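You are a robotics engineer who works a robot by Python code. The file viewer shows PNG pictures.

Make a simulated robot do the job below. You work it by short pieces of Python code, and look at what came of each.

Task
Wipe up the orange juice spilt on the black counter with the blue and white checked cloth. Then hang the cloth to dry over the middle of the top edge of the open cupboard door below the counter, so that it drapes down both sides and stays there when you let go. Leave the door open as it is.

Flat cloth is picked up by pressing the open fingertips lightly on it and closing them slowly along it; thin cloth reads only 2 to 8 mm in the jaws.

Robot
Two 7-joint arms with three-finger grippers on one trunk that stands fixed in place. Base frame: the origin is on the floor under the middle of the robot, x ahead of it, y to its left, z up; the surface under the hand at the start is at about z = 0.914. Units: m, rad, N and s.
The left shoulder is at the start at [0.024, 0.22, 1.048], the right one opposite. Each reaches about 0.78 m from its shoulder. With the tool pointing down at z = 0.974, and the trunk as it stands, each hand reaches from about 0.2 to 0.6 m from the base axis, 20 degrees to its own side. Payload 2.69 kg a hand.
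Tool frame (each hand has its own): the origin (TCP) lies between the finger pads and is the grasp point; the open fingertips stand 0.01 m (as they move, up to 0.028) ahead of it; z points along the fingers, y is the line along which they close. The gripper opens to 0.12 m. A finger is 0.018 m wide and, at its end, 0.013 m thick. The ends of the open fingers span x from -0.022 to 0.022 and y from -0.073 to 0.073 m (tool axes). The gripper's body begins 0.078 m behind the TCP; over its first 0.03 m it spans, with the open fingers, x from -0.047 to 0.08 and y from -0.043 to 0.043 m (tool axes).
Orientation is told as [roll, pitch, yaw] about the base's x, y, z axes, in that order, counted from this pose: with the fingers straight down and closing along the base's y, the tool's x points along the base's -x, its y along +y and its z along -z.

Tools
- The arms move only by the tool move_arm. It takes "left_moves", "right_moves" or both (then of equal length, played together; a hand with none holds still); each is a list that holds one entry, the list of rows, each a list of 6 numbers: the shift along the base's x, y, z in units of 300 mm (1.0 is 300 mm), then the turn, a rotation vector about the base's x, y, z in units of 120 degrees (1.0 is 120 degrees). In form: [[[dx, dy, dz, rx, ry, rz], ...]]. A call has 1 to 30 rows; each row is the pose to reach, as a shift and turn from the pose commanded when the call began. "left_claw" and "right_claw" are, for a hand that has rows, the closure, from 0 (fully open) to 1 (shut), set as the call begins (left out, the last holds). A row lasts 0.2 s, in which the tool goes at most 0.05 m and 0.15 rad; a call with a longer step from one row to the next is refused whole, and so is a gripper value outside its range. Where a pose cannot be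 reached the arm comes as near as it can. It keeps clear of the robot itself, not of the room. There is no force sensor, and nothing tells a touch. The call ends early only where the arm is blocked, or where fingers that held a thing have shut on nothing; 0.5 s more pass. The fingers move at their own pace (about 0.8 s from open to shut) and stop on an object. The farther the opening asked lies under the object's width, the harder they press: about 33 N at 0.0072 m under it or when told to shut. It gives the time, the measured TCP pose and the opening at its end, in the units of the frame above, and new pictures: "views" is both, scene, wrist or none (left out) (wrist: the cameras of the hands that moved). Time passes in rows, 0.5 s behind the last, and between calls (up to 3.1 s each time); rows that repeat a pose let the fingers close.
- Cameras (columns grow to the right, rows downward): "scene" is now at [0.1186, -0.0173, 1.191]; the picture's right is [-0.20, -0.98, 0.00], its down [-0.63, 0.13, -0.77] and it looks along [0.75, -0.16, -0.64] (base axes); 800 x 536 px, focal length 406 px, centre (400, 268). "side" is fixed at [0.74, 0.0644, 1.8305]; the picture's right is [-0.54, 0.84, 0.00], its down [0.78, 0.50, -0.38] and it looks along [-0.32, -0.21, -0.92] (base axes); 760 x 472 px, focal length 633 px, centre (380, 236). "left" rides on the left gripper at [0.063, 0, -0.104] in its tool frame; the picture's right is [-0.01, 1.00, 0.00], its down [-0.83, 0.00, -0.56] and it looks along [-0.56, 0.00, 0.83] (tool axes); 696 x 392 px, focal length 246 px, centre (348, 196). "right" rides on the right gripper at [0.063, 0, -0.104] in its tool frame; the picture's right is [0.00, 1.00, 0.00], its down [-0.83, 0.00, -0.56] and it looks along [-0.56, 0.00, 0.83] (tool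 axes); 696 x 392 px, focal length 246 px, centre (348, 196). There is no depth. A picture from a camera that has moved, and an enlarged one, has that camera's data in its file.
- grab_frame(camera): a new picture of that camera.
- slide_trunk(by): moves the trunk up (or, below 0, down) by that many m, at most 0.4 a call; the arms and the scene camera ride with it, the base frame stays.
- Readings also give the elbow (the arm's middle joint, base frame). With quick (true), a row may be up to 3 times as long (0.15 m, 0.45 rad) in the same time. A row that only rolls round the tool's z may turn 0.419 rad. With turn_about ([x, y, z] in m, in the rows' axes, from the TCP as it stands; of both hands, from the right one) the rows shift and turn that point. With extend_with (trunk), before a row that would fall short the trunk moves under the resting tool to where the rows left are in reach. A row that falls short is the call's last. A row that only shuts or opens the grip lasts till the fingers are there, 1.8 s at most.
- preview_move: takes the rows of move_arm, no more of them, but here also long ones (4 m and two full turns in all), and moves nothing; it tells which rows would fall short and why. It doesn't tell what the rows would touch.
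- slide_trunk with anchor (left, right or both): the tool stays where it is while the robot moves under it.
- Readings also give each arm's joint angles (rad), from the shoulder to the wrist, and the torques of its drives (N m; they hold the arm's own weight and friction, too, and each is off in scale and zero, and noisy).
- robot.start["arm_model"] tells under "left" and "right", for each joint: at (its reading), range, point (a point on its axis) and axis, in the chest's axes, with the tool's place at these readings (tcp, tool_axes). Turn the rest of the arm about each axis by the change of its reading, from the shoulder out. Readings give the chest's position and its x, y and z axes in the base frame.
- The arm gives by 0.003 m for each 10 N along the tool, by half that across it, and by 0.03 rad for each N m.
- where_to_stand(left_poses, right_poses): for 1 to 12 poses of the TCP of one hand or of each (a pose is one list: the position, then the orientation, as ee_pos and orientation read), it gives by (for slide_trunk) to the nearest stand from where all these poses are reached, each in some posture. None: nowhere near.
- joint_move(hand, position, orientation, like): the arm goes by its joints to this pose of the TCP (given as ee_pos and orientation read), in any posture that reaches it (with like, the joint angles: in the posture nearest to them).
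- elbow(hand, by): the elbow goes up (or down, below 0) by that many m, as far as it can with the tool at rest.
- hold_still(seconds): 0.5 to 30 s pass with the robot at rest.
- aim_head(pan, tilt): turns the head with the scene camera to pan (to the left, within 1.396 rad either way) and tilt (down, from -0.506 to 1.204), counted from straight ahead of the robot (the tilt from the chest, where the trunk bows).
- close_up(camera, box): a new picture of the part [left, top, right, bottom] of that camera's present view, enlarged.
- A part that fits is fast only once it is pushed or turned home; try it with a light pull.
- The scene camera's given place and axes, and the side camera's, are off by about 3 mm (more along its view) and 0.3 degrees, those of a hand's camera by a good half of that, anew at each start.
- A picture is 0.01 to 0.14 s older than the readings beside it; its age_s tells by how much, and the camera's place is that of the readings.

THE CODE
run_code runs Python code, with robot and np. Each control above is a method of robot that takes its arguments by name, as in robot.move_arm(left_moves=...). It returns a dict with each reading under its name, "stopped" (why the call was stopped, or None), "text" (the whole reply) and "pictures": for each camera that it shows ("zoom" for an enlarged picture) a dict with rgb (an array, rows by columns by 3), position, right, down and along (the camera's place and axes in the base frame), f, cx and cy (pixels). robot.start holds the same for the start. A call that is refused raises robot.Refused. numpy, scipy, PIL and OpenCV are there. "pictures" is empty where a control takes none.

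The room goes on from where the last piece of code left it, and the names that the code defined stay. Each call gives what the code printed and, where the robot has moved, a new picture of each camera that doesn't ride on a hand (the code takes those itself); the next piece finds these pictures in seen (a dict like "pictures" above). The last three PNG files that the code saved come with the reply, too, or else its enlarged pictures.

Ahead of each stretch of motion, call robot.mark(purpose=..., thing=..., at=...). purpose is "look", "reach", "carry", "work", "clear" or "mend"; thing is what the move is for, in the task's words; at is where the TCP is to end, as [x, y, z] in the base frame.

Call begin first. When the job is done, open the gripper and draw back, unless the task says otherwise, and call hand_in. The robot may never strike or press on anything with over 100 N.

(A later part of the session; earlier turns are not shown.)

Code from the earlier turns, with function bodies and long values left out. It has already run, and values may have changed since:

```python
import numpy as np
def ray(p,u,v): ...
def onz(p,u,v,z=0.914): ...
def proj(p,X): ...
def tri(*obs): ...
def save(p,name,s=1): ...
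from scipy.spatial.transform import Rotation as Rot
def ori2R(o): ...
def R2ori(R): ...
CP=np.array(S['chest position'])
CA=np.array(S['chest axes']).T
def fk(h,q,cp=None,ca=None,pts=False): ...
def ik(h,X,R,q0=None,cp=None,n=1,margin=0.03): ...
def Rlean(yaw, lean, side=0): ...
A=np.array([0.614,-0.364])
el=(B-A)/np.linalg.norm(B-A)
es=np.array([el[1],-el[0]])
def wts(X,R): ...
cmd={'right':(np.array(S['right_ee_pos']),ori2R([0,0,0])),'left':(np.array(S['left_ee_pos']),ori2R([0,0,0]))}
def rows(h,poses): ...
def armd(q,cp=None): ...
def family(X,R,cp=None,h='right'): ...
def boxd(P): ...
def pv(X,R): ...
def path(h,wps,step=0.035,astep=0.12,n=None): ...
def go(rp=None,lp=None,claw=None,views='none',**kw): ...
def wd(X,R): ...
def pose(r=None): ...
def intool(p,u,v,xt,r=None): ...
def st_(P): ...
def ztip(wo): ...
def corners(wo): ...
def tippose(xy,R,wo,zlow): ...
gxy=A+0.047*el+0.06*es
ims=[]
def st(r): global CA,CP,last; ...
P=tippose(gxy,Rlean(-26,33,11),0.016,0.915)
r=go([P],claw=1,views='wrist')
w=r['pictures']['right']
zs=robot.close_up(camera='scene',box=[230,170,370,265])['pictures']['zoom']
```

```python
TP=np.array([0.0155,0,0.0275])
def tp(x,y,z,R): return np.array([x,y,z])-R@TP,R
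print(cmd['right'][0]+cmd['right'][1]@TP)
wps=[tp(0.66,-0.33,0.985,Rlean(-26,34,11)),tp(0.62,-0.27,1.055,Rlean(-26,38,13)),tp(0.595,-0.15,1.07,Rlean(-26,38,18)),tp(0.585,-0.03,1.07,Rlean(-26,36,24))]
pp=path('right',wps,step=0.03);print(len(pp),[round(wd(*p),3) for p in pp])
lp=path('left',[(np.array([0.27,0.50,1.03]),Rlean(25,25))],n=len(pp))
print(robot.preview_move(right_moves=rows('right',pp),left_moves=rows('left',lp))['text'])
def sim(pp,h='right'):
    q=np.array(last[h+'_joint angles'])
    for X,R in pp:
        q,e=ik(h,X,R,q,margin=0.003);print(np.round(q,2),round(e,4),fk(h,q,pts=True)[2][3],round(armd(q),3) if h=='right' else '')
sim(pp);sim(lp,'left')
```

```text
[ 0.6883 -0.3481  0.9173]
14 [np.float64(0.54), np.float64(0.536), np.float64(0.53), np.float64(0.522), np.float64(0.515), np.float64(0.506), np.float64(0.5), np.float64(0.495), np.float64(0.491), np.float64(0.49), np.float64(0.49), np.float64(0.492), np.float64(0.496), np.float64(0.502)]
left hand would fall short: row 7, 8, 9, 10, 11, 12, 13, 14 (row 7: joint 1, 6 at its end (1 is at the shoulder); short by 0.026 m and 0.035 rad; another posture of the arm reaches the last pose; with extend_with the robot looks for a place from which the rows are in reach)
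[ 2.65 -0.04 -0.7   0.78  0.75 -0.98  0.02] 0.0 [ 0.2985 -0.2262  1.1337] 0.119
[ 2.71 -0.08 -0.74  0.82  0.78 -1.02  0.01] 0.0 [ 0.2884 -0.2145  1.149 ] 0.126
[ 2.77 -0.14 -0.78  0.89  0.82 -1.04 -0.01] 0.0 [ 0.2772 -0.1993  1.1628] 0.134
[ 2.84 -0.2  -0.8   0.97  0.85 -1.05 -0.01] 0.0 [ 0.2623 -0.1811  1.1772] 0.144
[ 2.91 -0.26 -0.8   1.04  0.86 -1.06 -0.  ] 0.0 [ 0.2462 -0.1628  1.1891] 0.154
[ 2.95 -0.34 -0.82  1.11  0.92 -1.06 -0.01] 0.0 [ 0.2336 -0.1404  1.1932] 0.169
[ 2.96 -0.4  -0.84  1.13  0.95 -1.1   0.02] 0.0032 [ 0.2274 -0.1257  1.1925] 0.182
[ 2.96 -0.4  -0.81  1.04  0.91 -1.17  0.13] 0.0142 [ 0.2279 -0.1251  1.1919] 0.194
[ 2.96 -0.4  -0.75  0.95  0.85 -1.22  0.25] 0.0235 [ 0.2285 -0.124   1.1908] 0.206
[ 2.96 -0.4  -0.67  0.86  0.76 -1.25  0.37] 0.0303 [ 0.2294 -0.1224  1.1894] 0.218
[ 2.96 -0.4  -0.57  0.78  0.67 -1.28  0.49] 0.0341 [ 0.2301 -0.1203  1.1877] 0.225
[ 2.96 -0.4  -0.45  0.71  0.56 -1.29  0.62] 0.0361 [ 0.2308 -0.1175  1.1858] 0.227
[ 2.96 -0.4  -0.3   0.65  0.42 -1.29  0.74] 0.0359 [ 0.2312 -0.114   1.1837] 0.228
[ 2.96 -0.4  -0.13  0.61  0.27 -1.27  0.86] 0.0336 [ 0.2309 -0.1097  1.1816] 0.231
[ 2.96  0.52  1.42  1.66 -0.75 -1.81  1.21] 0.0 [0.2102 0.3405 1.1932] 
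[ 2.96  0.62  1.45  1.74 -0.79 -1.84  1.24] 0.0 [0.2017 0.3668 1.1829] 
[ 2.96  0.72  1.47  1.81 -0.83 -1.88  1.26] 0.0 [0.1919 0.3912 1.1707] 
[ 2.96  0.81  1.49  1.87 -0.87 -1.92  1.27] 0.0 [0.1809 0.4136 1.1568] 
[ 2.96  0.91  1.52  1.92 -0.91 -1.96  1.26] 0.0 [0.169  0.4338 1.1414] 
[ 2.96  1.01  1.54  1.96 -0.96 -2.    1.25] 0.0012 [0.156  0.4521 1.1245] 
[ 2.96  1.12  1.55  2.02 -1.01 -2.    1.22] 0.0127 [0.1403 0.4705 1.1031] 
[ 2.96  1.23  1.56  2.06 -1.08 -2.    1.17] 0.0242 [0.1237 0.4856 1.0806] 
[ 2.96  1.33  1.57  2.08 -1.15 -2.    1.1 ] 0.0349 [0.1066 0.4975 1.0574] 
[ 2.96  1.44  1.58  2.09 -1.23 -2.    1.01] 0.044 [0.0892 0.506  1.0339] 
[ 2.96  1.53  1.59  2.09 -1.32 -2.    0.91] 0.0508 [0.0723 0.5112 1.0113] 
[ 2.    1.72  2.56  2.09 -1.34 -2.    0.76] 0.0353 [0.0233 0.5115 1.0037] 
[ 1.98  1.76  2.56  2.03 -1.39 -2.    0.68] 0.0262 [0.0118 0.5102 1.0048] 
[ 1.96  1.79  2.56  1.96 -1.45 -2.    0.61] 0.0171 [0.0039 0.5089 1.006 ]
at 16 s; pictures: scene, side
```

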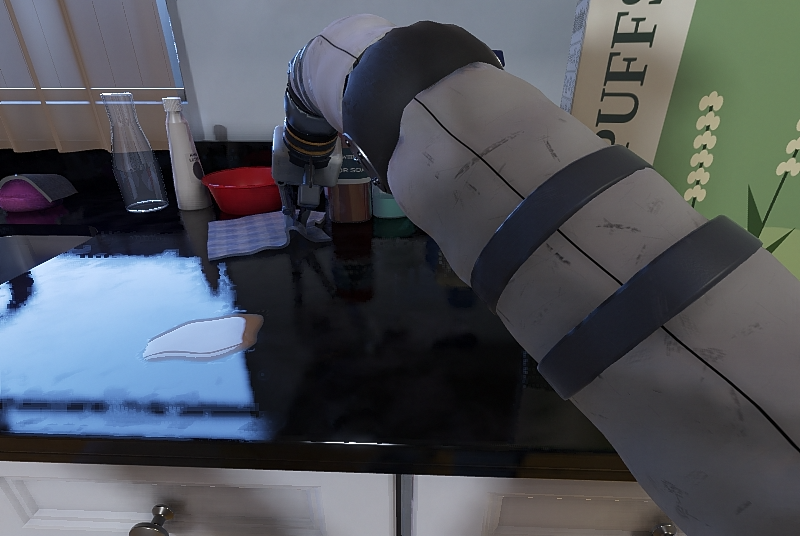

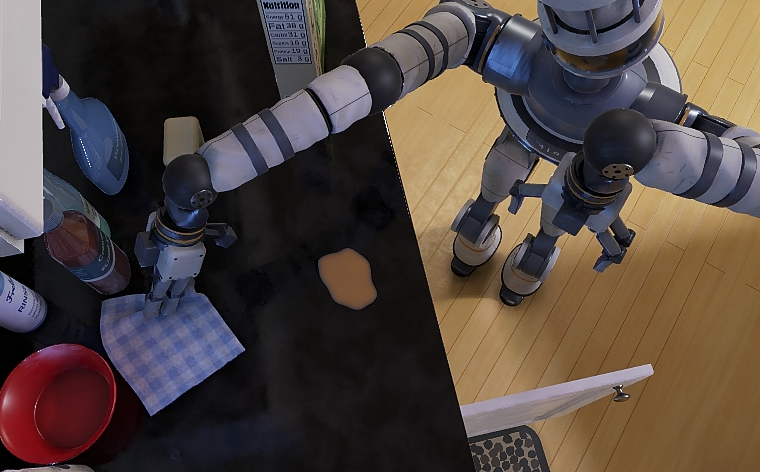

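```python
pp=path('right',[tp(0.665,-0.335,0.955,Rlean(-26,33,11)),tp(0.625,-0.285,0.99,Rlean(-26,33,11))],step=0.02)
sim(pp);t=robot.preview_move(right_moves=rows('right',pp))['text'];print(t)
robot.mark(purpose='carry',thing='blue and white checked cloth',at=[0.54,-0.07,0.945])
if 'every row' in t:
    r=go(pp)
    if r['right_opening']>0.002 and not r['stopped']:
        r=robot.slide_trunk(by=0.08);st(r);print(r['text'])
        cmd['right']=(pose()[0],cmd['right'][1]);cmd['left']=(np.array(r['left_ee_pos']),cmd['left'][1])
w=robot.grab_frame(camera='right')['pictures']['right'];save(w,'r.png',1.5)
```

```text
[ 2.64 -0.03 -0.69  0.78  0.75 -0.97  0.01] 0.0 [ 0.3004 -0.2272  1.1306] 0.119
[ 2.69 -0.07 -0.7   0.85  0.77 -0.98 -0.  ] 0.0 [ 0.292  -0.2169  1.1439] 0.124
[ 2.74 -0.11 -0.7   0.92  0.77 -0.98 -0.02] 0.0 [ 0.2826 -0.206   1.1565] 0.13
[ 2.79 -0.16 -0.73  0.99  0.81 -0.99 -0.03] 0.0 [ 0.2734 -0.1908  1.1662] 0.14
[ 2.84 -0.21 -0.72  1.07  0.81 -0.99 -0.03] 0.0 [ 0.2624 -0.176   1.176 ] 0.149
[ 2.89 -0.27 -0.71  1.14  0.82 -0.98 -0.03] 0.0 [ 0.2507 -0.1596  1.1839] 0.16
every row is in reach
{'time_s': 17.4, 'stopped': None, 'right_ee_pos': [0.6196, -0.2889, 1.0211], 'right_orientation': [0.228, -0.563, -0.579], 'right_opening': 0.0042, 'right_joint angles': [2.908, -0.257, -0.67, 1.145, 0.778, -0.965, -0.009], 'right_joint torques': [21.86, 0.25, -2.37, -8.07, 0.22, 0.44, -0.04], 'right_elbow': [0.2471, -0.1635, 1.1852], 'left_ee_pos': [0.334, 0.0818, 1.0611], 'chest position': [0.0331, -0.0003, 0.9881]} box 0.157
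err mm [-0.9868  0.6359  0.1735] rot [ 0.0008  0.0008 -0.0018]
{'time_s': 19.0, 'stopped': None, 'right_ee_pos': [0.6222, -0.2901, 1.0988], 'right_orientation': [0.227, -0.562, -0.578], 'right_opening': 0.0042, 'right_joint angles': [2.51, -0.042, -0.346, 0.815, 0.307, -0.967, 0.281], 'right_joint torques': [24.68, -0.25, -0.56, -8.8, 0.1, 0.55, -0.07], 'right_elbow': [0.2342, -0.2191, 1.2529], 'left_ee_pos': [0.3341, 0.0815, 1.1395], 'chest position': [-0.0104, 0.0014, 1.0718]} box 0.128
time_s: 19.0
left_ee_pos: [0.3341, 0.0815, 1.1395]
left_orientation: [0.001, 0.001, -0.001]
left_opening: 0.1197
left_joint angles: [2.941, 0.195, 0.806, 1.44, -0.389, -1.574, 0.742]
left_joint torques: [9.49, 1.9, 2.5, -5.48, -0.27, -0.01, 0.17]
left_elbow: [0.1296, 0.2583, 1.3325]
right_ee_pos: [0.6222, -0.2901, 1.0988]
right_orientation: [0.227, -0.562, -0.578]
right_opening: 0.0042
right_joint angles: [2.51, -0.042, -0.346, 0.815, 0.307, -0.967, 0.281]
right_joint torques: [24.68, -0.25, -0.56, -8.8, 0.1, 0.55, -0.07]
right_elbow: [0.2342, -0.2191, 1.2529]
trunk travel left (down, up): [-0.43, 0.007]
chest position: [-0.0104, 0.0014, 1.0718]
chest axes: [[0.9866, 0.0, -0.1634], [0.0, 1.0, -0.0001], [0.1634, 0.0001, 0.9866]]
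head pan, tilt: [-0.749, 0.45]
at 19 s; pictures: scene, side, r.png
```

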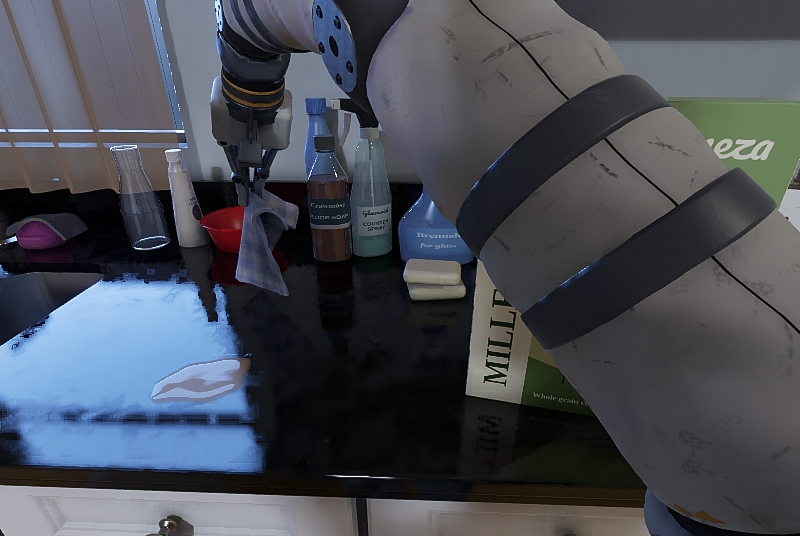

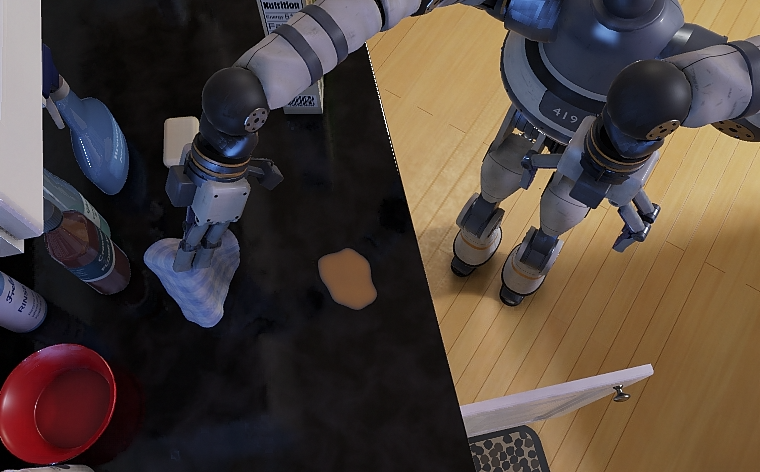

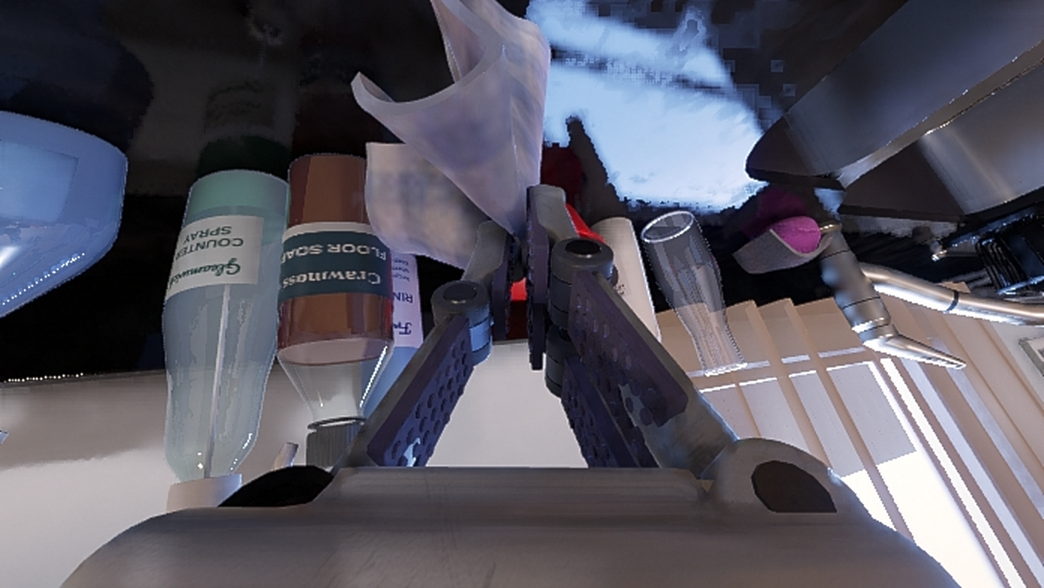

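```python
r=robot.aim_head(pan=-0.15,tilt=0.6);st(r)
s1=r['pictures']['scene'];u,v=proj(s1,pose()[0]+[0,0,-0.09])
za=robot.close_up(camera='scene',box=[int(u-105),int(v-70),int(u+105),int(v+70)])['pictures']['zoom']
zb=robot.close_up(camera='side',box=[100,215,290,335])['pictures']['zoom']
zc=robot.close_up(camera='right',box=[280,110,420,210])['pictures']['zoom']
```

```text
{'time_s': 23.6, 'stopped': None, 'right_ee_pos': [0.6216, -0.2893, 1.1024], 'right_orientation': [0.23, -0.562, -0.576], 'right_opening': 0.0042, 'right_joint angles': [2.512, -0.04, -0.346, 0.813, 0.309, -0.97, 0.278], 'right_joint torques': [24.52, -1.11, -0.7, -8.95, 0.06, 0.57, -0.05], 'right_elbow': [0.2335, -0.2172, 1.2557], 'left_ee_pos': [0.3347, 0.0823, 1.1414], 'chest position': [-0.0129, 0.0002, 1.0723]} box 0.127
at 24 s; pictures: scene, side, 264_zoom.png, 265_zoom.png, 266_zoom.png
```

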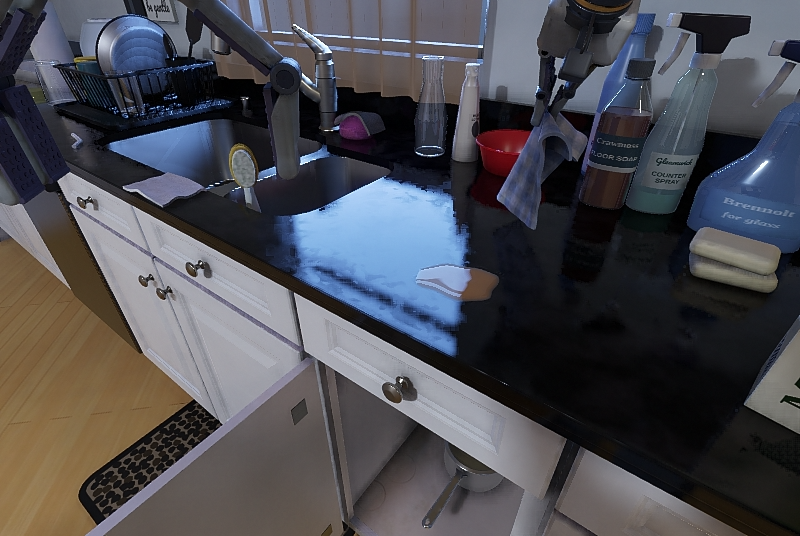

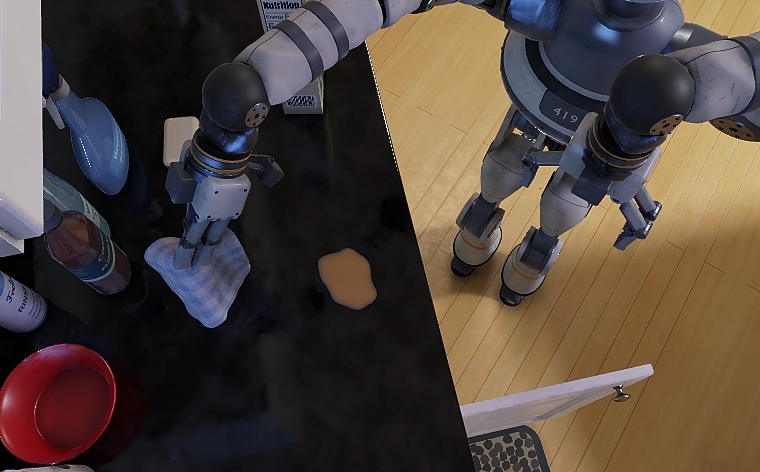

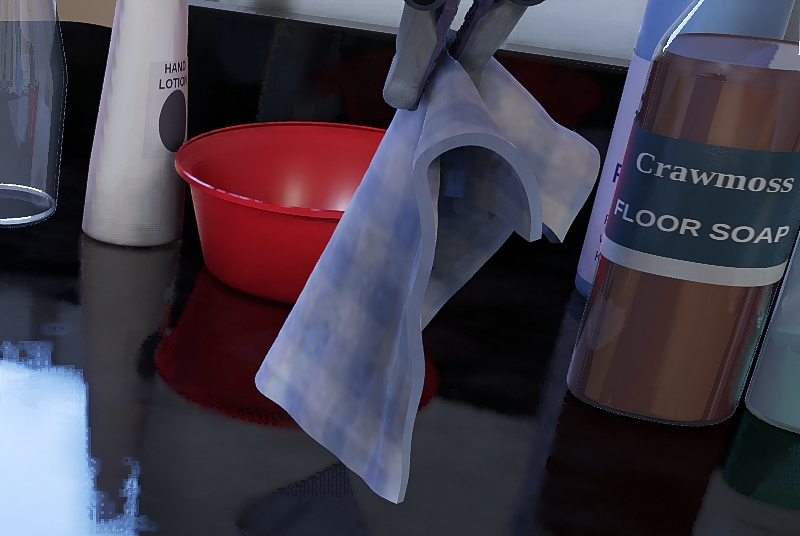

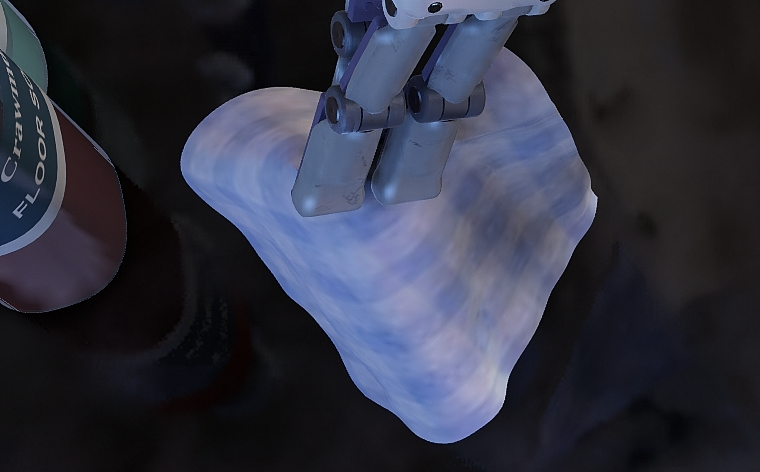

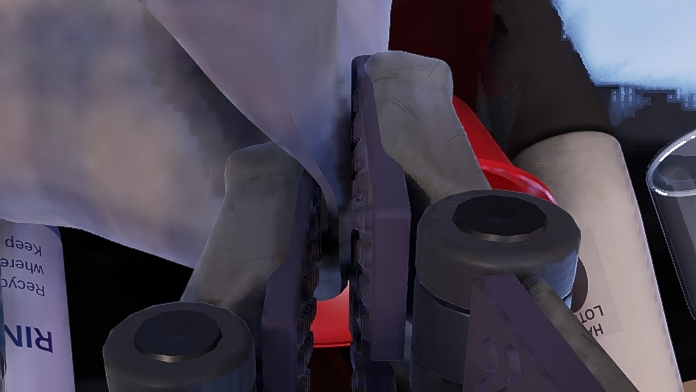

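```python
print('sink',onz(s1,285,215),onz(s1,320,208),onz(s1,390,172))
print(tri((za,400,502),(zb,595,200)),tri((za,256,380),(zb,445,442)))
cmd['right']=(pose()[0],cmd['right'][1]);cmd['left']=(np.array(last['left_ee_pos']),cmd['left'][1])
wps=[tp(0.61,-0.15,1.09,Rlean(-26,31,18)),tp(0.595,0.01,1.085,Rlean(-26,30,27)),tp(0.57,-0.025,1.01,Rlean(-26,26,24)),tp(0.54,-0.075,0.93,Rlean(-26,20,14))]
pp=path('right',wps[:2],step=0.03);n1=len(pp)
sv=cmd['right'];cmd['right']=pp[-1];pp+=path('right',wps[2:],step=0.018);cmd['right']=sv
lp=path('left',[(np.array([0.30,0.48,1.10]),Rlean(10,5))],n=n1+2);lp+=[lp[-1]]*(len(pp)-len(lp))
print(len(pp),robot.preview_move(right_moves=rows('right',pp),left_moves=rows('left',lp))['text'])
sim(pp+[tp(0.54-0.07*t,-0.075-0.15*t,0.918,Rlean(-26,20,14)) for t in np.linspace(0,1,6)]);sim(lp[:n1+2],'left')
```

```text
sink [0.7266 0.0843 0.914 ] [0.7445 0.0271 0.914 ] [ 0.8924 -0.1135  0.914 ]
(array([ 0.5737, -0.2777,  0.9392]), [array([-8.4,  2.2]), array([-4.9, -6.3])]) (array([ 0.6797, -0.2622,  0.943 ]), [array([-0.5,  0.1]), array([-0.3, -0.3])])
20 left hand would fall short: row 11, 12, 13, 14, 15, 16, 17, 18, 19, 20 (row 11: joint 1, 6 at its end (1 is at the shoulder); short by 0.03 m and 0.017 rad; another posture of the arm reaches the last pose; with extend_with the robot looks for a place from which the rows are in reach)
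[ 2.54 -0.09 -0.33  0.84  0.33 -0.98  0.32] 0.0 [ 0.228  -0.2041  1.2599] 0.143
[ 2.57 -0.13 -0.31  0.87  0.35 -0.97  0.36] 0.0 [ 0.222  -0.1906  1.2652] 0.16
[ 2.59 -0.17 -0.29  0.89  0.37 -0.97  0.4 ] 0.0 [ 0.2164 -0.1774  1.2687] 0.175
[ 2.61 -0.22 -0.27  0.91  0.39 -0.97  0.45] 0.0 [ 0.2114 -0.1645  1.2707] 0.191
[ 2.62 -0.26 -0.25  0.93  0.41 -0.95  0.49] 0.0 [ 0.2064 -0.1514  1.2717] 0.206
[ 2.64 -0.31 -0.23  0.94  0.44 -0.94  0.53] 0.0 [ 0.2014 -0.1385  1.2718] 0.221
[ 2.65 -0.35 -0.2   0.95  0.45 -0.92  0.58] 0.0 [ 0.1971 -0.1266  1.2707] 0.235
[ 2.65 -0.39 -0.18  0.94  0.46 -0.91  0.64] 0.0 [ 0.1936 -0.1149  1.2682] 0.247
[ 2.66 -0.4  -0.1   0.93  0.39 -0.88  0.73] 0.0 [ 0.1918 -0.1096  1.267 ] 0.252
[ 2.65 -0.4   0.01  0.91  0.28 -0.85  0.84] 0.0 [ 0.1923 -0.1068  1.265 ] 0.253
[ 2.67 -0.4   0.01  1.    0.31 -0.8   0.8 ] 0.0 [ 0.1881 -0.1068  1.2689] 0.255
[ 2.69 -0.4   0.01  1.08  0.35 -0.76  0.75] 0.0 [ 0.1852 -0.1069  1.2715] 0.256
[ 2.7  -0.4   0.    1.15  0.39 -0.72  0.7 ] 0.0 [ 0.1833 -0.107   1.2732] 0.257
[ 2.7  -0.4  -0.01  1.21  0.43 -0.69  0.64] 0.0 [ 0.1824 -0.1072  1.2741] 0.257
[ 2.7  -0.38  0.    1.26  0.43 -0.66  0.61] 0.0 [ 0.1837 -0.1107  1.2749] 0.254
[ 2.69 -0.38 -0.    1.29  0.43 -0.66  0.59] 0.0 [ 0.1864 -0.1111  1.2728] 0.251
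[ 2.67 -0.38 -0.02  1.31  0.44 -0.67  0.56] 0.0 [ 0.1894 -0.1116  1.2703] 0.249
[ 2.66 -0.38 -0.03  1.33  0.44 -0.67  0.53] 0.0 [ 0.1929 -0.1122  1.2674] 0.246
[ 2.64 -0.38 -0.04  1.35  0.44 -0.67  0.51] 0.0 [ 0.1967 -0.1128  1.2641] 0.243
[ 2.62 -0.38 -0.06  1.36  0.44 -0.68  0.48] 0.0 [ 0.2009 -0.1135  1.2604] 0.24
[ 2.6  -0.38 -0.05  1.38  0.44 -0.64  0.48] 0.0 [ 0.2043 -0.1131  1.2567] 0.24
[ 2.65 -0.31 -0.04  1.5   0.44 -0.58  0.4 ] 0.0 [ 0.1973 -0.1312  1.2726] 0.219
[ 2.7  -0.24 -0.03  1.61  0.42 -0.53  0.33] 0.0 [ 0.1907 -0.1515  1.2861] 0.195
[ 2.74 -0.17 -0.04  1.7   0.4  -0.48  0.26] 0.0 [ 0.1839 -0.1734  1.2972] 0.169
[ 2.78 -0.09 -0.06  1.78  0.38 -0.44  0.2 ] 0.0 [ 0.1766 -0.1962  1.3062] 0.142
[ 2.82 -0.01 -0.1   1.84  0.35 -0.42  0.14] 0.0 [ 0.1684 -0.2196  1.313 ] 0.114
[ 2.96  0.29  0.79  1.51 -0.44 -1.57  0.74] 0.0 [0.1208 0.2839 1.331 ] 
[ 2.96  0.41  0.81  1.58 -0.53 -1.59  0.76] 0.0 [0.1172 0.3171 1.3222] 
[ 2.96  0.52  0.83  1.64 -0.62 -1.62  0.78] 0.0 [0.1125 0.348  1.3102] 
[ 2.96  0.64  0.85  1.68 -0.7  -1.67  0.78] 0.0 [0.1077 0.3769 1.2947] 
[ 2.96  0.75  0.87  1.7  -0.78 -1.72  0.78] 0.0 [0.1019 0.4028 1.2771] 
[ 2.95  0.85  0.89  1.71 -0.86 -1.78  0.76] 0.0 [0.0954 0.4253 1.2582] 
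[ 2.95  0.95  0.9   1.71 -0.93 -1.84  0.73] 0.0 [0.0886 0.4442 1.2389] 
[ 2.95  1.03  0.91  1.69 -1.01 -1.9   0.68] 0.0 [0.0813 0.4593 1.2207] 
[ 2.95  1.11  0.93  1.66 -1.09 -1.96  0.62] 0.0 [0.0748 0.4714 1.2031] 
[ 2.96  1.17  0.93  1.62 -1.16 -2.    0.54] 0.0 [0.0682 0.4803 1.1886] 
[ 2.96  1.21  0.9   1.55 -1.23 -2.    0.44] 0.0081 [0.0645 0.4853 1.1791] 
[ 2.96  1.24  0.88  1.46 -1.3  -2.    0.33] 0.0143 [0.0628 0.4882 1.1728]
at 24 s; pictures: scene, side
```

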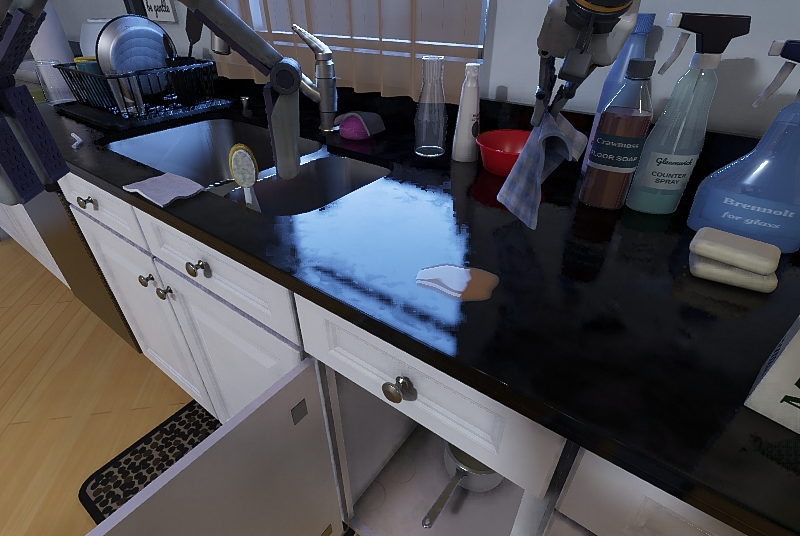

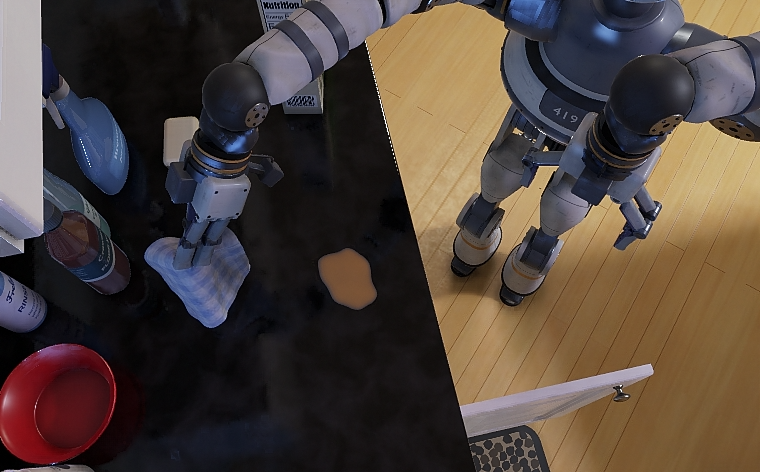

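```python
lp=path('left',[(np.array([0.30,0.42,1.13]),Rlean(15,0))],n=n1+2);lp+=[lp[-1]]*(len(pp)-len(lp))
t=robot.preview_move(right_moves=rows('right',pp),left_moves=rows('left',lp))['text'];print(t)
def look(dz=-0.03,hw=120):
    global s1,s2,w,za,zb
    s1=robot.grab_frame(camera='scene')['pictures']['scene'];s2=robot.grab_frame(camera='side')['pictures']['side']
    X=pose()[0]+[0,0,dz];out=[]
    for n,p,W,H in [('scene',s1,800,536),('side',s2,760,472)]:
        u,v=proj(p,X);hh=hw*H/W;u=np.clip(u,hw,W-hw);v=np.clip(v,hh,H-hh)
        out.append(robot.close_up(camera=n,box=[int(u-hw),int(v-hh),int(u+hw),int(v+hh)])['pictures']['zoom'])
    za,zb=out;w=robot.grab_frame(camera='right')['pictures']['right']
    save(za,'za.png');save(zb,'zb.png');save(w,'r.png',1.5)
if 'every row' in t:
    robot.mark(purpose='carry',thing='blue and white checked cloth',at=[float(a) for a in pp[-1][0]])
    r=go(pp,lp);look()
```

```text
left hand would fall short: row 11, 12, 13, 14, 15, 16, 17, 18, 19, 20 (row 11: joint 1, 6 at its end (1 is at the shoulder); short by 0.019 m and 0.017 rad; another posture of the arm reaches the last pose; with extend_with the robot looks for a place from which the rows are in reach)
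at 24 s; pictures: scene, side
```

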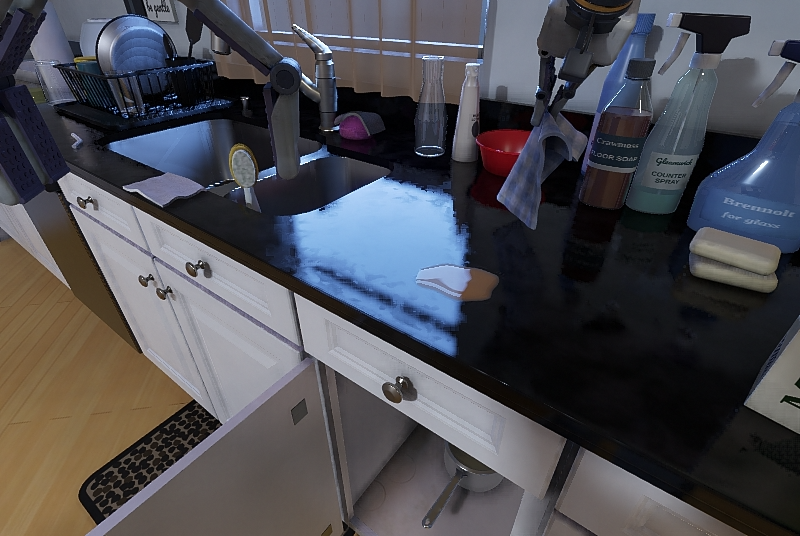

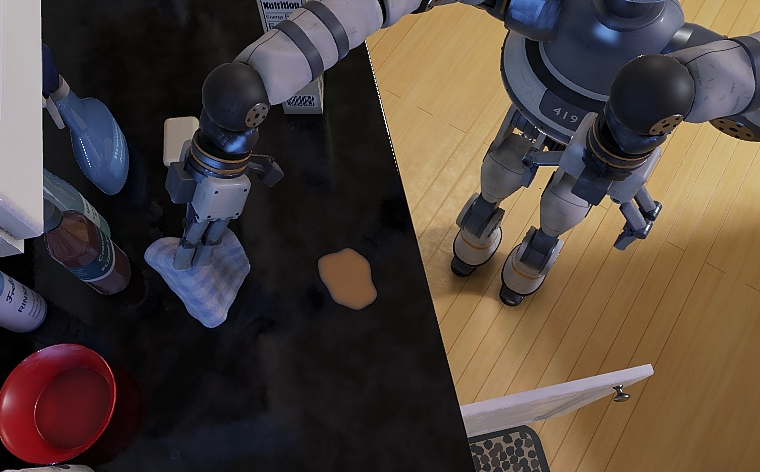

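```python
ok=False
for q in [[2.8,0.85,0.8,1.45,-0.8,-1.7,0.7],[2.7,0.85,0.8,1.35,-0.8,-1.6,0.7]]:
    Xl,Rl=fk('left',q);Rl=Rot.from_matrix(Rl).as_matrix();print(Xl,R2ori(Rl))
    lp=path('left',[(Xl,Rl)],n=n1+2);lp+=[lp[-1]]*(len(pp)-len(lp))
    t=robot.preview_move(right_moves=rows('right',pp),left_moves=rows('left',lp))['text'];print(t)
    if 'every row' in t and Xl[1]>0.36 and Xl[2]>1.03: ok=True;break
if ok:
    robot.mark(purpose='carry',thing='blue and white checked cloth',at=[float(a) for a in pp[-1][0]])
    r=go(pp,lp);look()
```

```text
[0.3738 0.3071 1.0949] [-0.1742  0.0443  0.2705]
every row is in reach
[0.4122 0.3157 1.0745] [-0.2529  0.0313  0.3685]
every row is in reach
at 24 s; pictures: scene, side
```

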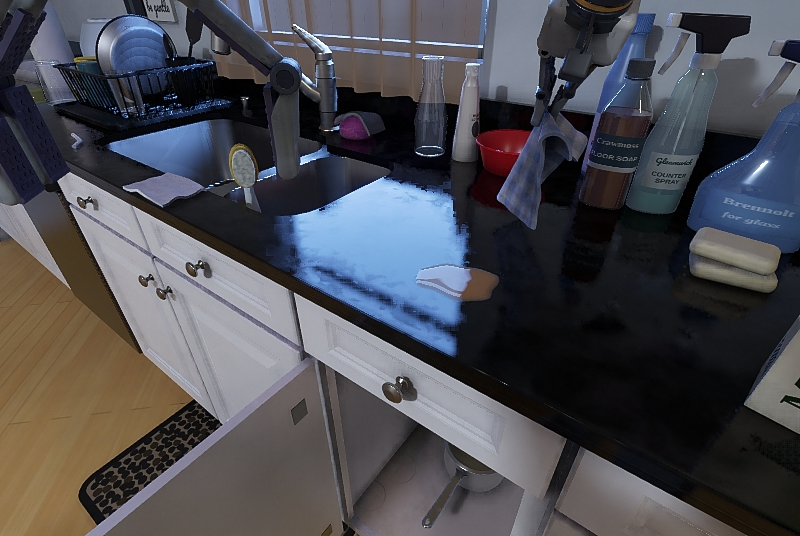

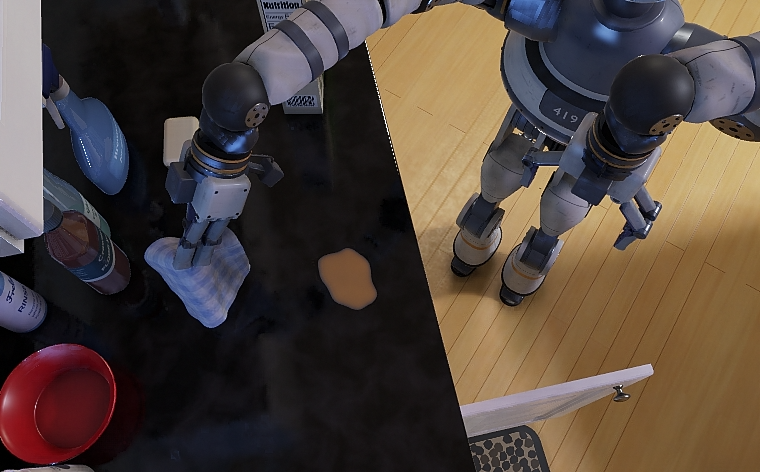

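```python
for q in [[2.85,1.02,0.8,1.45,-0.95,-1.8,0.65],[2.8,0.85,0.8,1.45,-0.8,-1.7,0.7]]:
    Xl,Rl=fk('left',q);Rl=Rot.from_matrix(Rl).as_matrix();print(Xl,R2ori(Rl))
    lp=path('left',[(Xl,Rl)],n=n1+2);lp+=[lp[-1]]*(len(pp)-len(lp))
    t=robot.preview_move(right_moves=rows('right',pp),left_moves=rows('left',lp))['text'];print(t)
    if 'every row' in t and Xl[2]>1.03: ok=True;break
if ok:
    robot.mark(purpose='carry',thing='blue and white checked cloth',at=[float(a) for a in pp[-1][0]])
    r=go(pp,lp);look()
```

```text
[0.3547 0.3765 1.0879] [-0.1561  0.0228  0.3232]
every row is in reach
{'time_s': 28.1, 'stopped': None, 'right_ee_pos': [0.5421, -0.0852, 0.9599], 'right_orientation': [0.264, -0.339, -0.542], 'right_opening': 0.0042, 'right_joint angles': [2.609, -0.173, 0.211, 1.375, -0.101, -0.628, 0.836], 'right_joint torques': [19.96, 2.04, 0.35, -8.08, -0.17, 0.05, -0.04], 'right_elbow': [0.2126, -0.1631, 1.2683], 'left_ee_pos': [0.3535, 0.3776, 1.0861], 'chest position': [-0.0105, 0.0005, 1.0738]} box 0.201
err mm [ 0.7653 -1.1665 -0.3178] rot [ 0.0034 -0.0029  0.0012]
at 28 s; pictures: scene, side, za.png, zb.png, r.png
```

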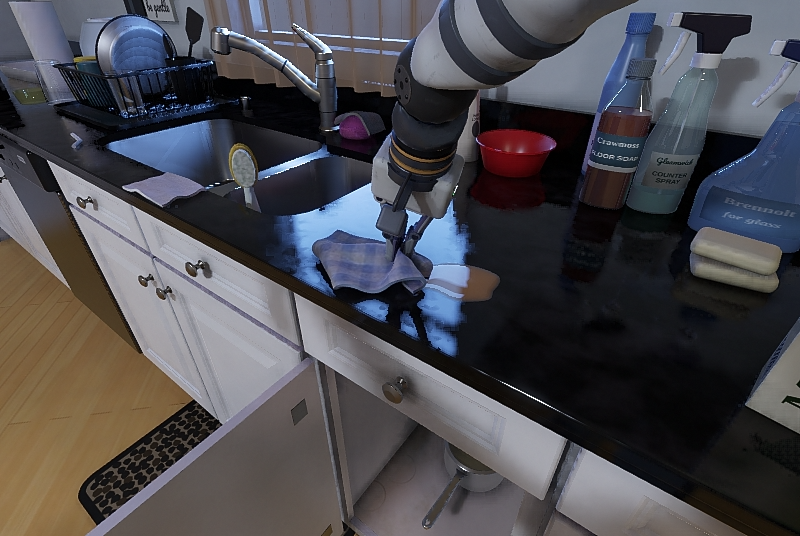

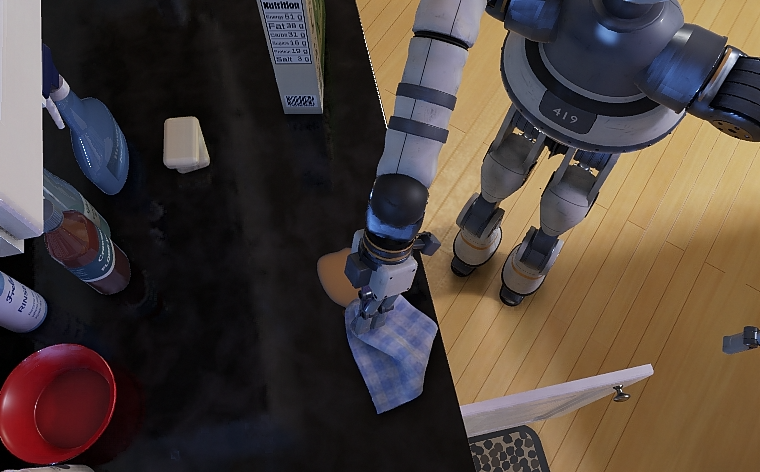

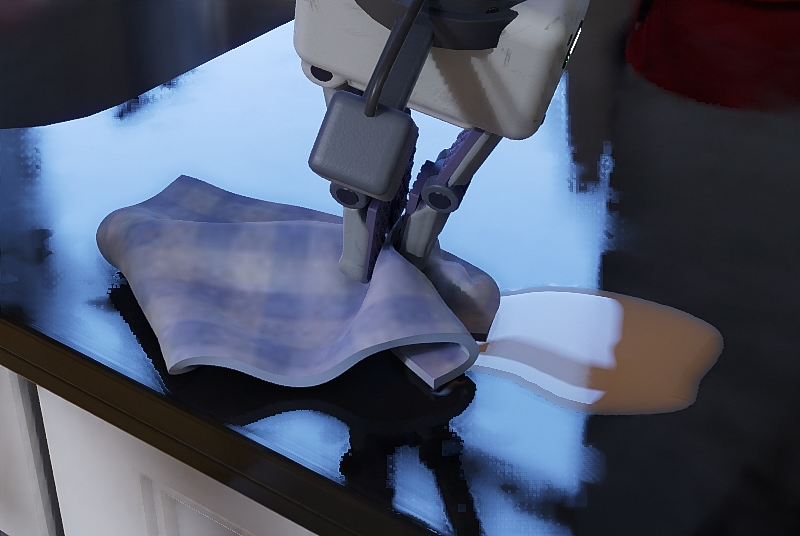

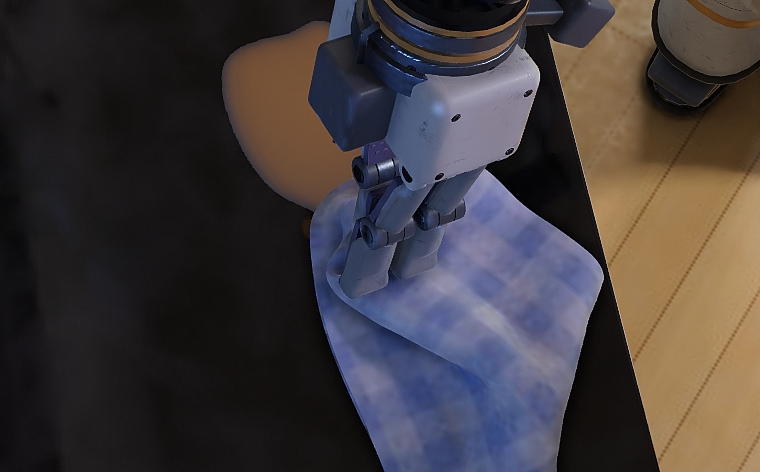

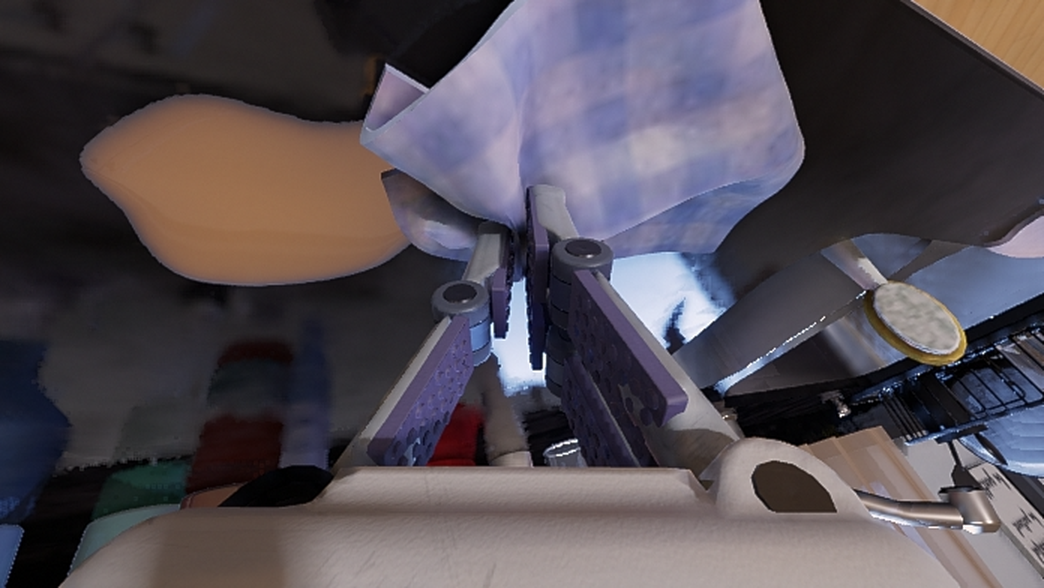

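```python
Rw=Rlean(-26,15,8)
pp=path('right',[tp(0.535,-0.085,0.9225,Rw)],n=3)
sv=cmd['right'];cmd['right']=pp[-1];pp2=path('right',[tp(0.475,-0.21,0.9225,Rw)],step=0.011);cmd['right']=sv
sim((pp+pp2)[::3]+[tp(0.48,-0.3,0.9225,Rw)])
robot.mark(purpose='work',thing='orange juice',at=[float(a) for a in pp2[-1][0]])
r=go(pp+pp2);look()
```

```text
[ 2.58 -0.18  0.21  1.33 -0.11 -0.7   0.83] 0.0 [ 0.2193 -0.1629  1.266 ] 0.2
[ 2.55 -0.16  0.2   1.26 -0.12 -0.82  0.79] 0.0 [ 0.2269 -0.1683  1.259 ] 0.192
[ 2.61 -0.1   0.18  1.39 -0.13 -0.76  0.75] 0.0 [ 0.2168 -0.1862  1.274 ] 0.177
[ 2.66 -0.04  0.16  1.5  -0.15 -0.71  0.71] 0.0 [ 0.2066 -0.2048  1.2859] 0.16
[ 2.71  0.03  0.13  1.6  -0.18 -0.66  0.67] 0.0 [ 0.1963 -0.2238  1.2954] 0.14
[ 2.76  0.09  0.09  1.68 -0.2  -0.63  0.63] 0.0 [ 0.1856 -0.2431  1.3028] 0.118
[ 2.74  0.28 -0.01  1.6  -0.27 -0.68  0.47] 0.0 [ 0.1829 -0.3014  1.2913] 0.048
{'time_s': 31.8, 'stopped': None, 'right_ee_pos': [0.4809, -0.2156, 0.9539], 'right_orientation': [0.152, -0.259, -0.492], 'right_opening': 0.0041, 'right_joint angles': [2.759, 0.086, 0.087, 1.665, -0.185, -0.642, 0.62], 'right_joint torques': [15.56, -1.01, 0.36, -5.73, -0.47, -0.46, -0.04], 'right_elbow': [0.1855, -0.2439, 1.2999], 'left_ee_pos': [0.3534, 0.3778, 1.0859], 'chest position': [-0.0106, 0.0007, 1.0738]} box 0.119
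err mm [0.7059 1.6676 1.1229] rot [ 0.0065 -0.0033  0.001 ]
at 32 s; pictures: scene, side, za.png, zb.png, r.png
```

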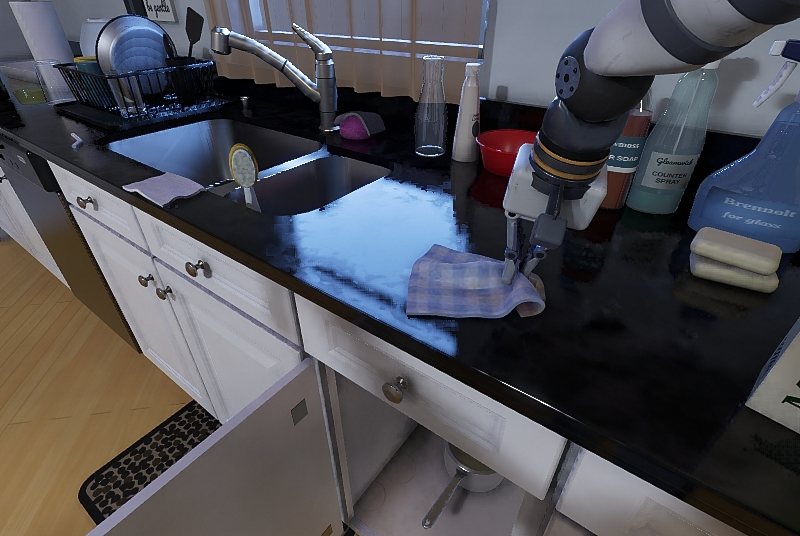

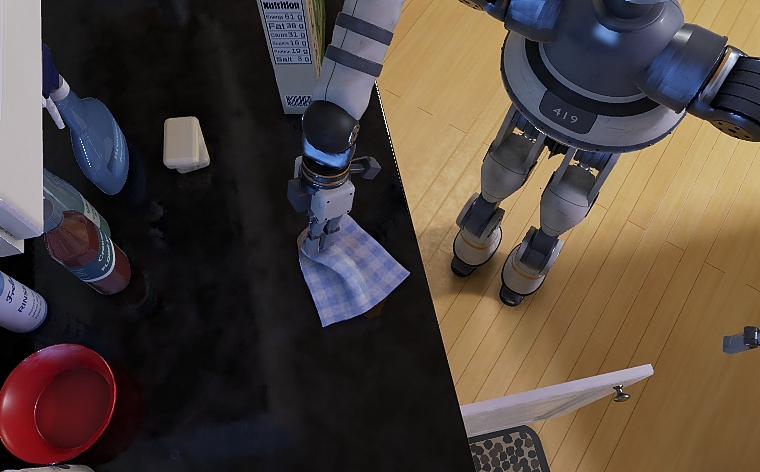

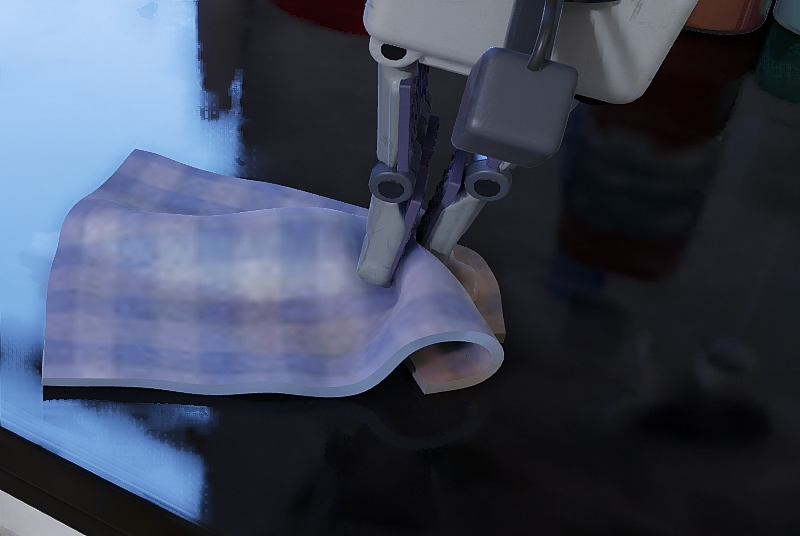

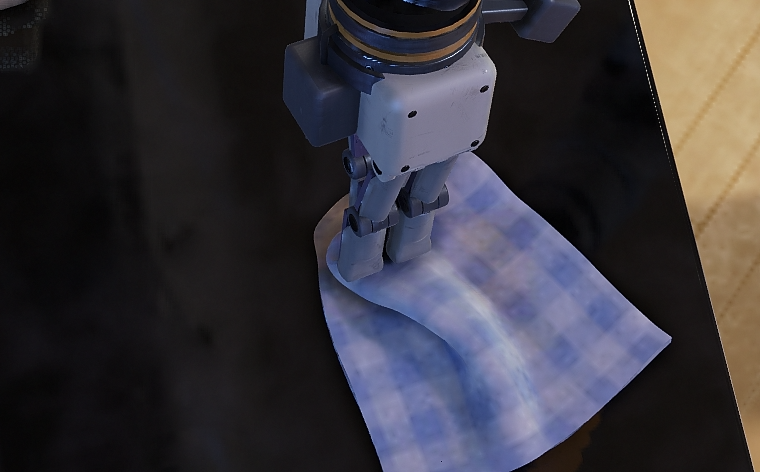

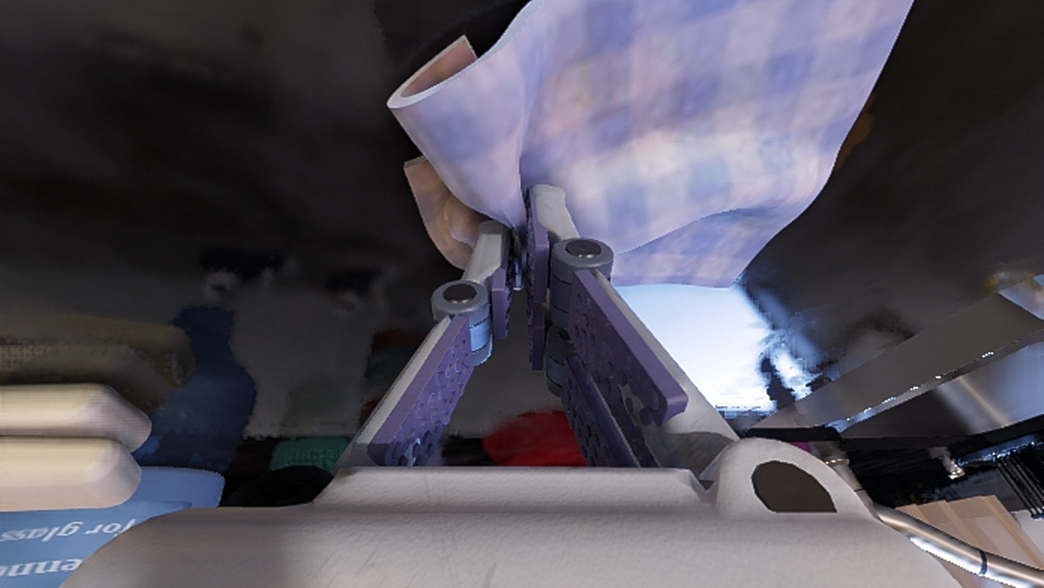

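```python
pp=path('right',[tp(0.49,-0.205,1.0,Rlean(-26,19,11)),tp(0.54,-0.13,1.085,Rlean(-26,26,19)),tp(0.595,0.015,1.09,Rlean(-26,30,27))],step=0.028)
sim(pp[::2]);t=robot.preview_move(right_moves=rows('right',pp))['text'];print(t)
def spot():
    global zs1,zs2
    zs2=robot.close_up(camera='side',box=[250,215,450,339])['pictures']['zoom']
    s=robot.grab_frame(camera='scene')['pictures']['scene'];u,v=proj(s,[0.505,-0.147,0.914])
    zs1=robot.close_up(camera='scene',box=[int(u-100),int(v-67),int(u+100),int(v+67)])['pictures']['zoom']
    save({'rgb':np.clip(np.asarray(zs2['rgb']).astype(float)*2.2,0,255)},'sp2.png');save(zs1,'sp1.png')
if 'every row' in t:
    robot.mark(purpose='work',thing='orange juice',at=[float(a) for a in pp[-1][0]])
    r=go(pp,views='wrist');save(r['pictures']['right'],'r.png',1.5);spot()
```

```text
[ 2.81  0.11  0.11  1.65 -0.23 -0.68  0.66] 0.0 [ 0.1728 -0.2489  1.3112] 0.119
[ 2.87  0.15  0.17  1.58 -0.3  -0.77  0.72] 0.0 [ 0.1569 -0.259   1.3199] 0.126
[ 2.89  0.12  0.22  1.46 -0.27 -0.84  0.75] 0.0 [ 0.1518 -0.2484  1.3243] 0.15
[ 2.87  0.04  0.26  1.33 -0.22 -0.86  0.81] 0.0 [ 0.1586 -0.2238  1.322 ] 0.179
[ 2.81 -0.04  0.29  1.24 -0.2  -0.83  0.88] 0.0 [ 0.1714 -0.1991  1.3131] 0.197
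[ 2.74 -0.13  0.33  1.11 -0.2  -0.82  0.98] 0.0 [ 0.1872 -0.1716  1.2976] 0.214
[ 2.62 -0.24  0.38  0.9  -0.26 -0.86  1.1 ] 0.0 [ 0.2068 -0.141   1.2714] 0.223
every row is in reach
{'time_s': 34.9, 'stopped': None, 'right_ee_pos': [0.5871, 0.0014, 1.1166], 'right_orientation': [0.524, -0.463, -0.705], 'right_opening': 0.004, 'right_joint angles': [2.606, -0.29, 0.265, 0.871, -0.098, -0.867, 1.021], 'right_joint torques': [22.23, 4.7, 0.6, -9.16, -0.07, 0.82, -0.07], 'right_elbow': [0.2033, -0.1274, 1.2678], 'left_ee_pos': [0.3534, 0.3773, 1.0862], 'chest position': [-0.0152, 0.0017, 1.0743]} box 0.235
err mm [-1.3244 -0.863  -1.5252] rot [-0.0061  0.0036  0.0016]
at 35 s; pictures: scene, side, r.png, sp2.png, sp1.png
```

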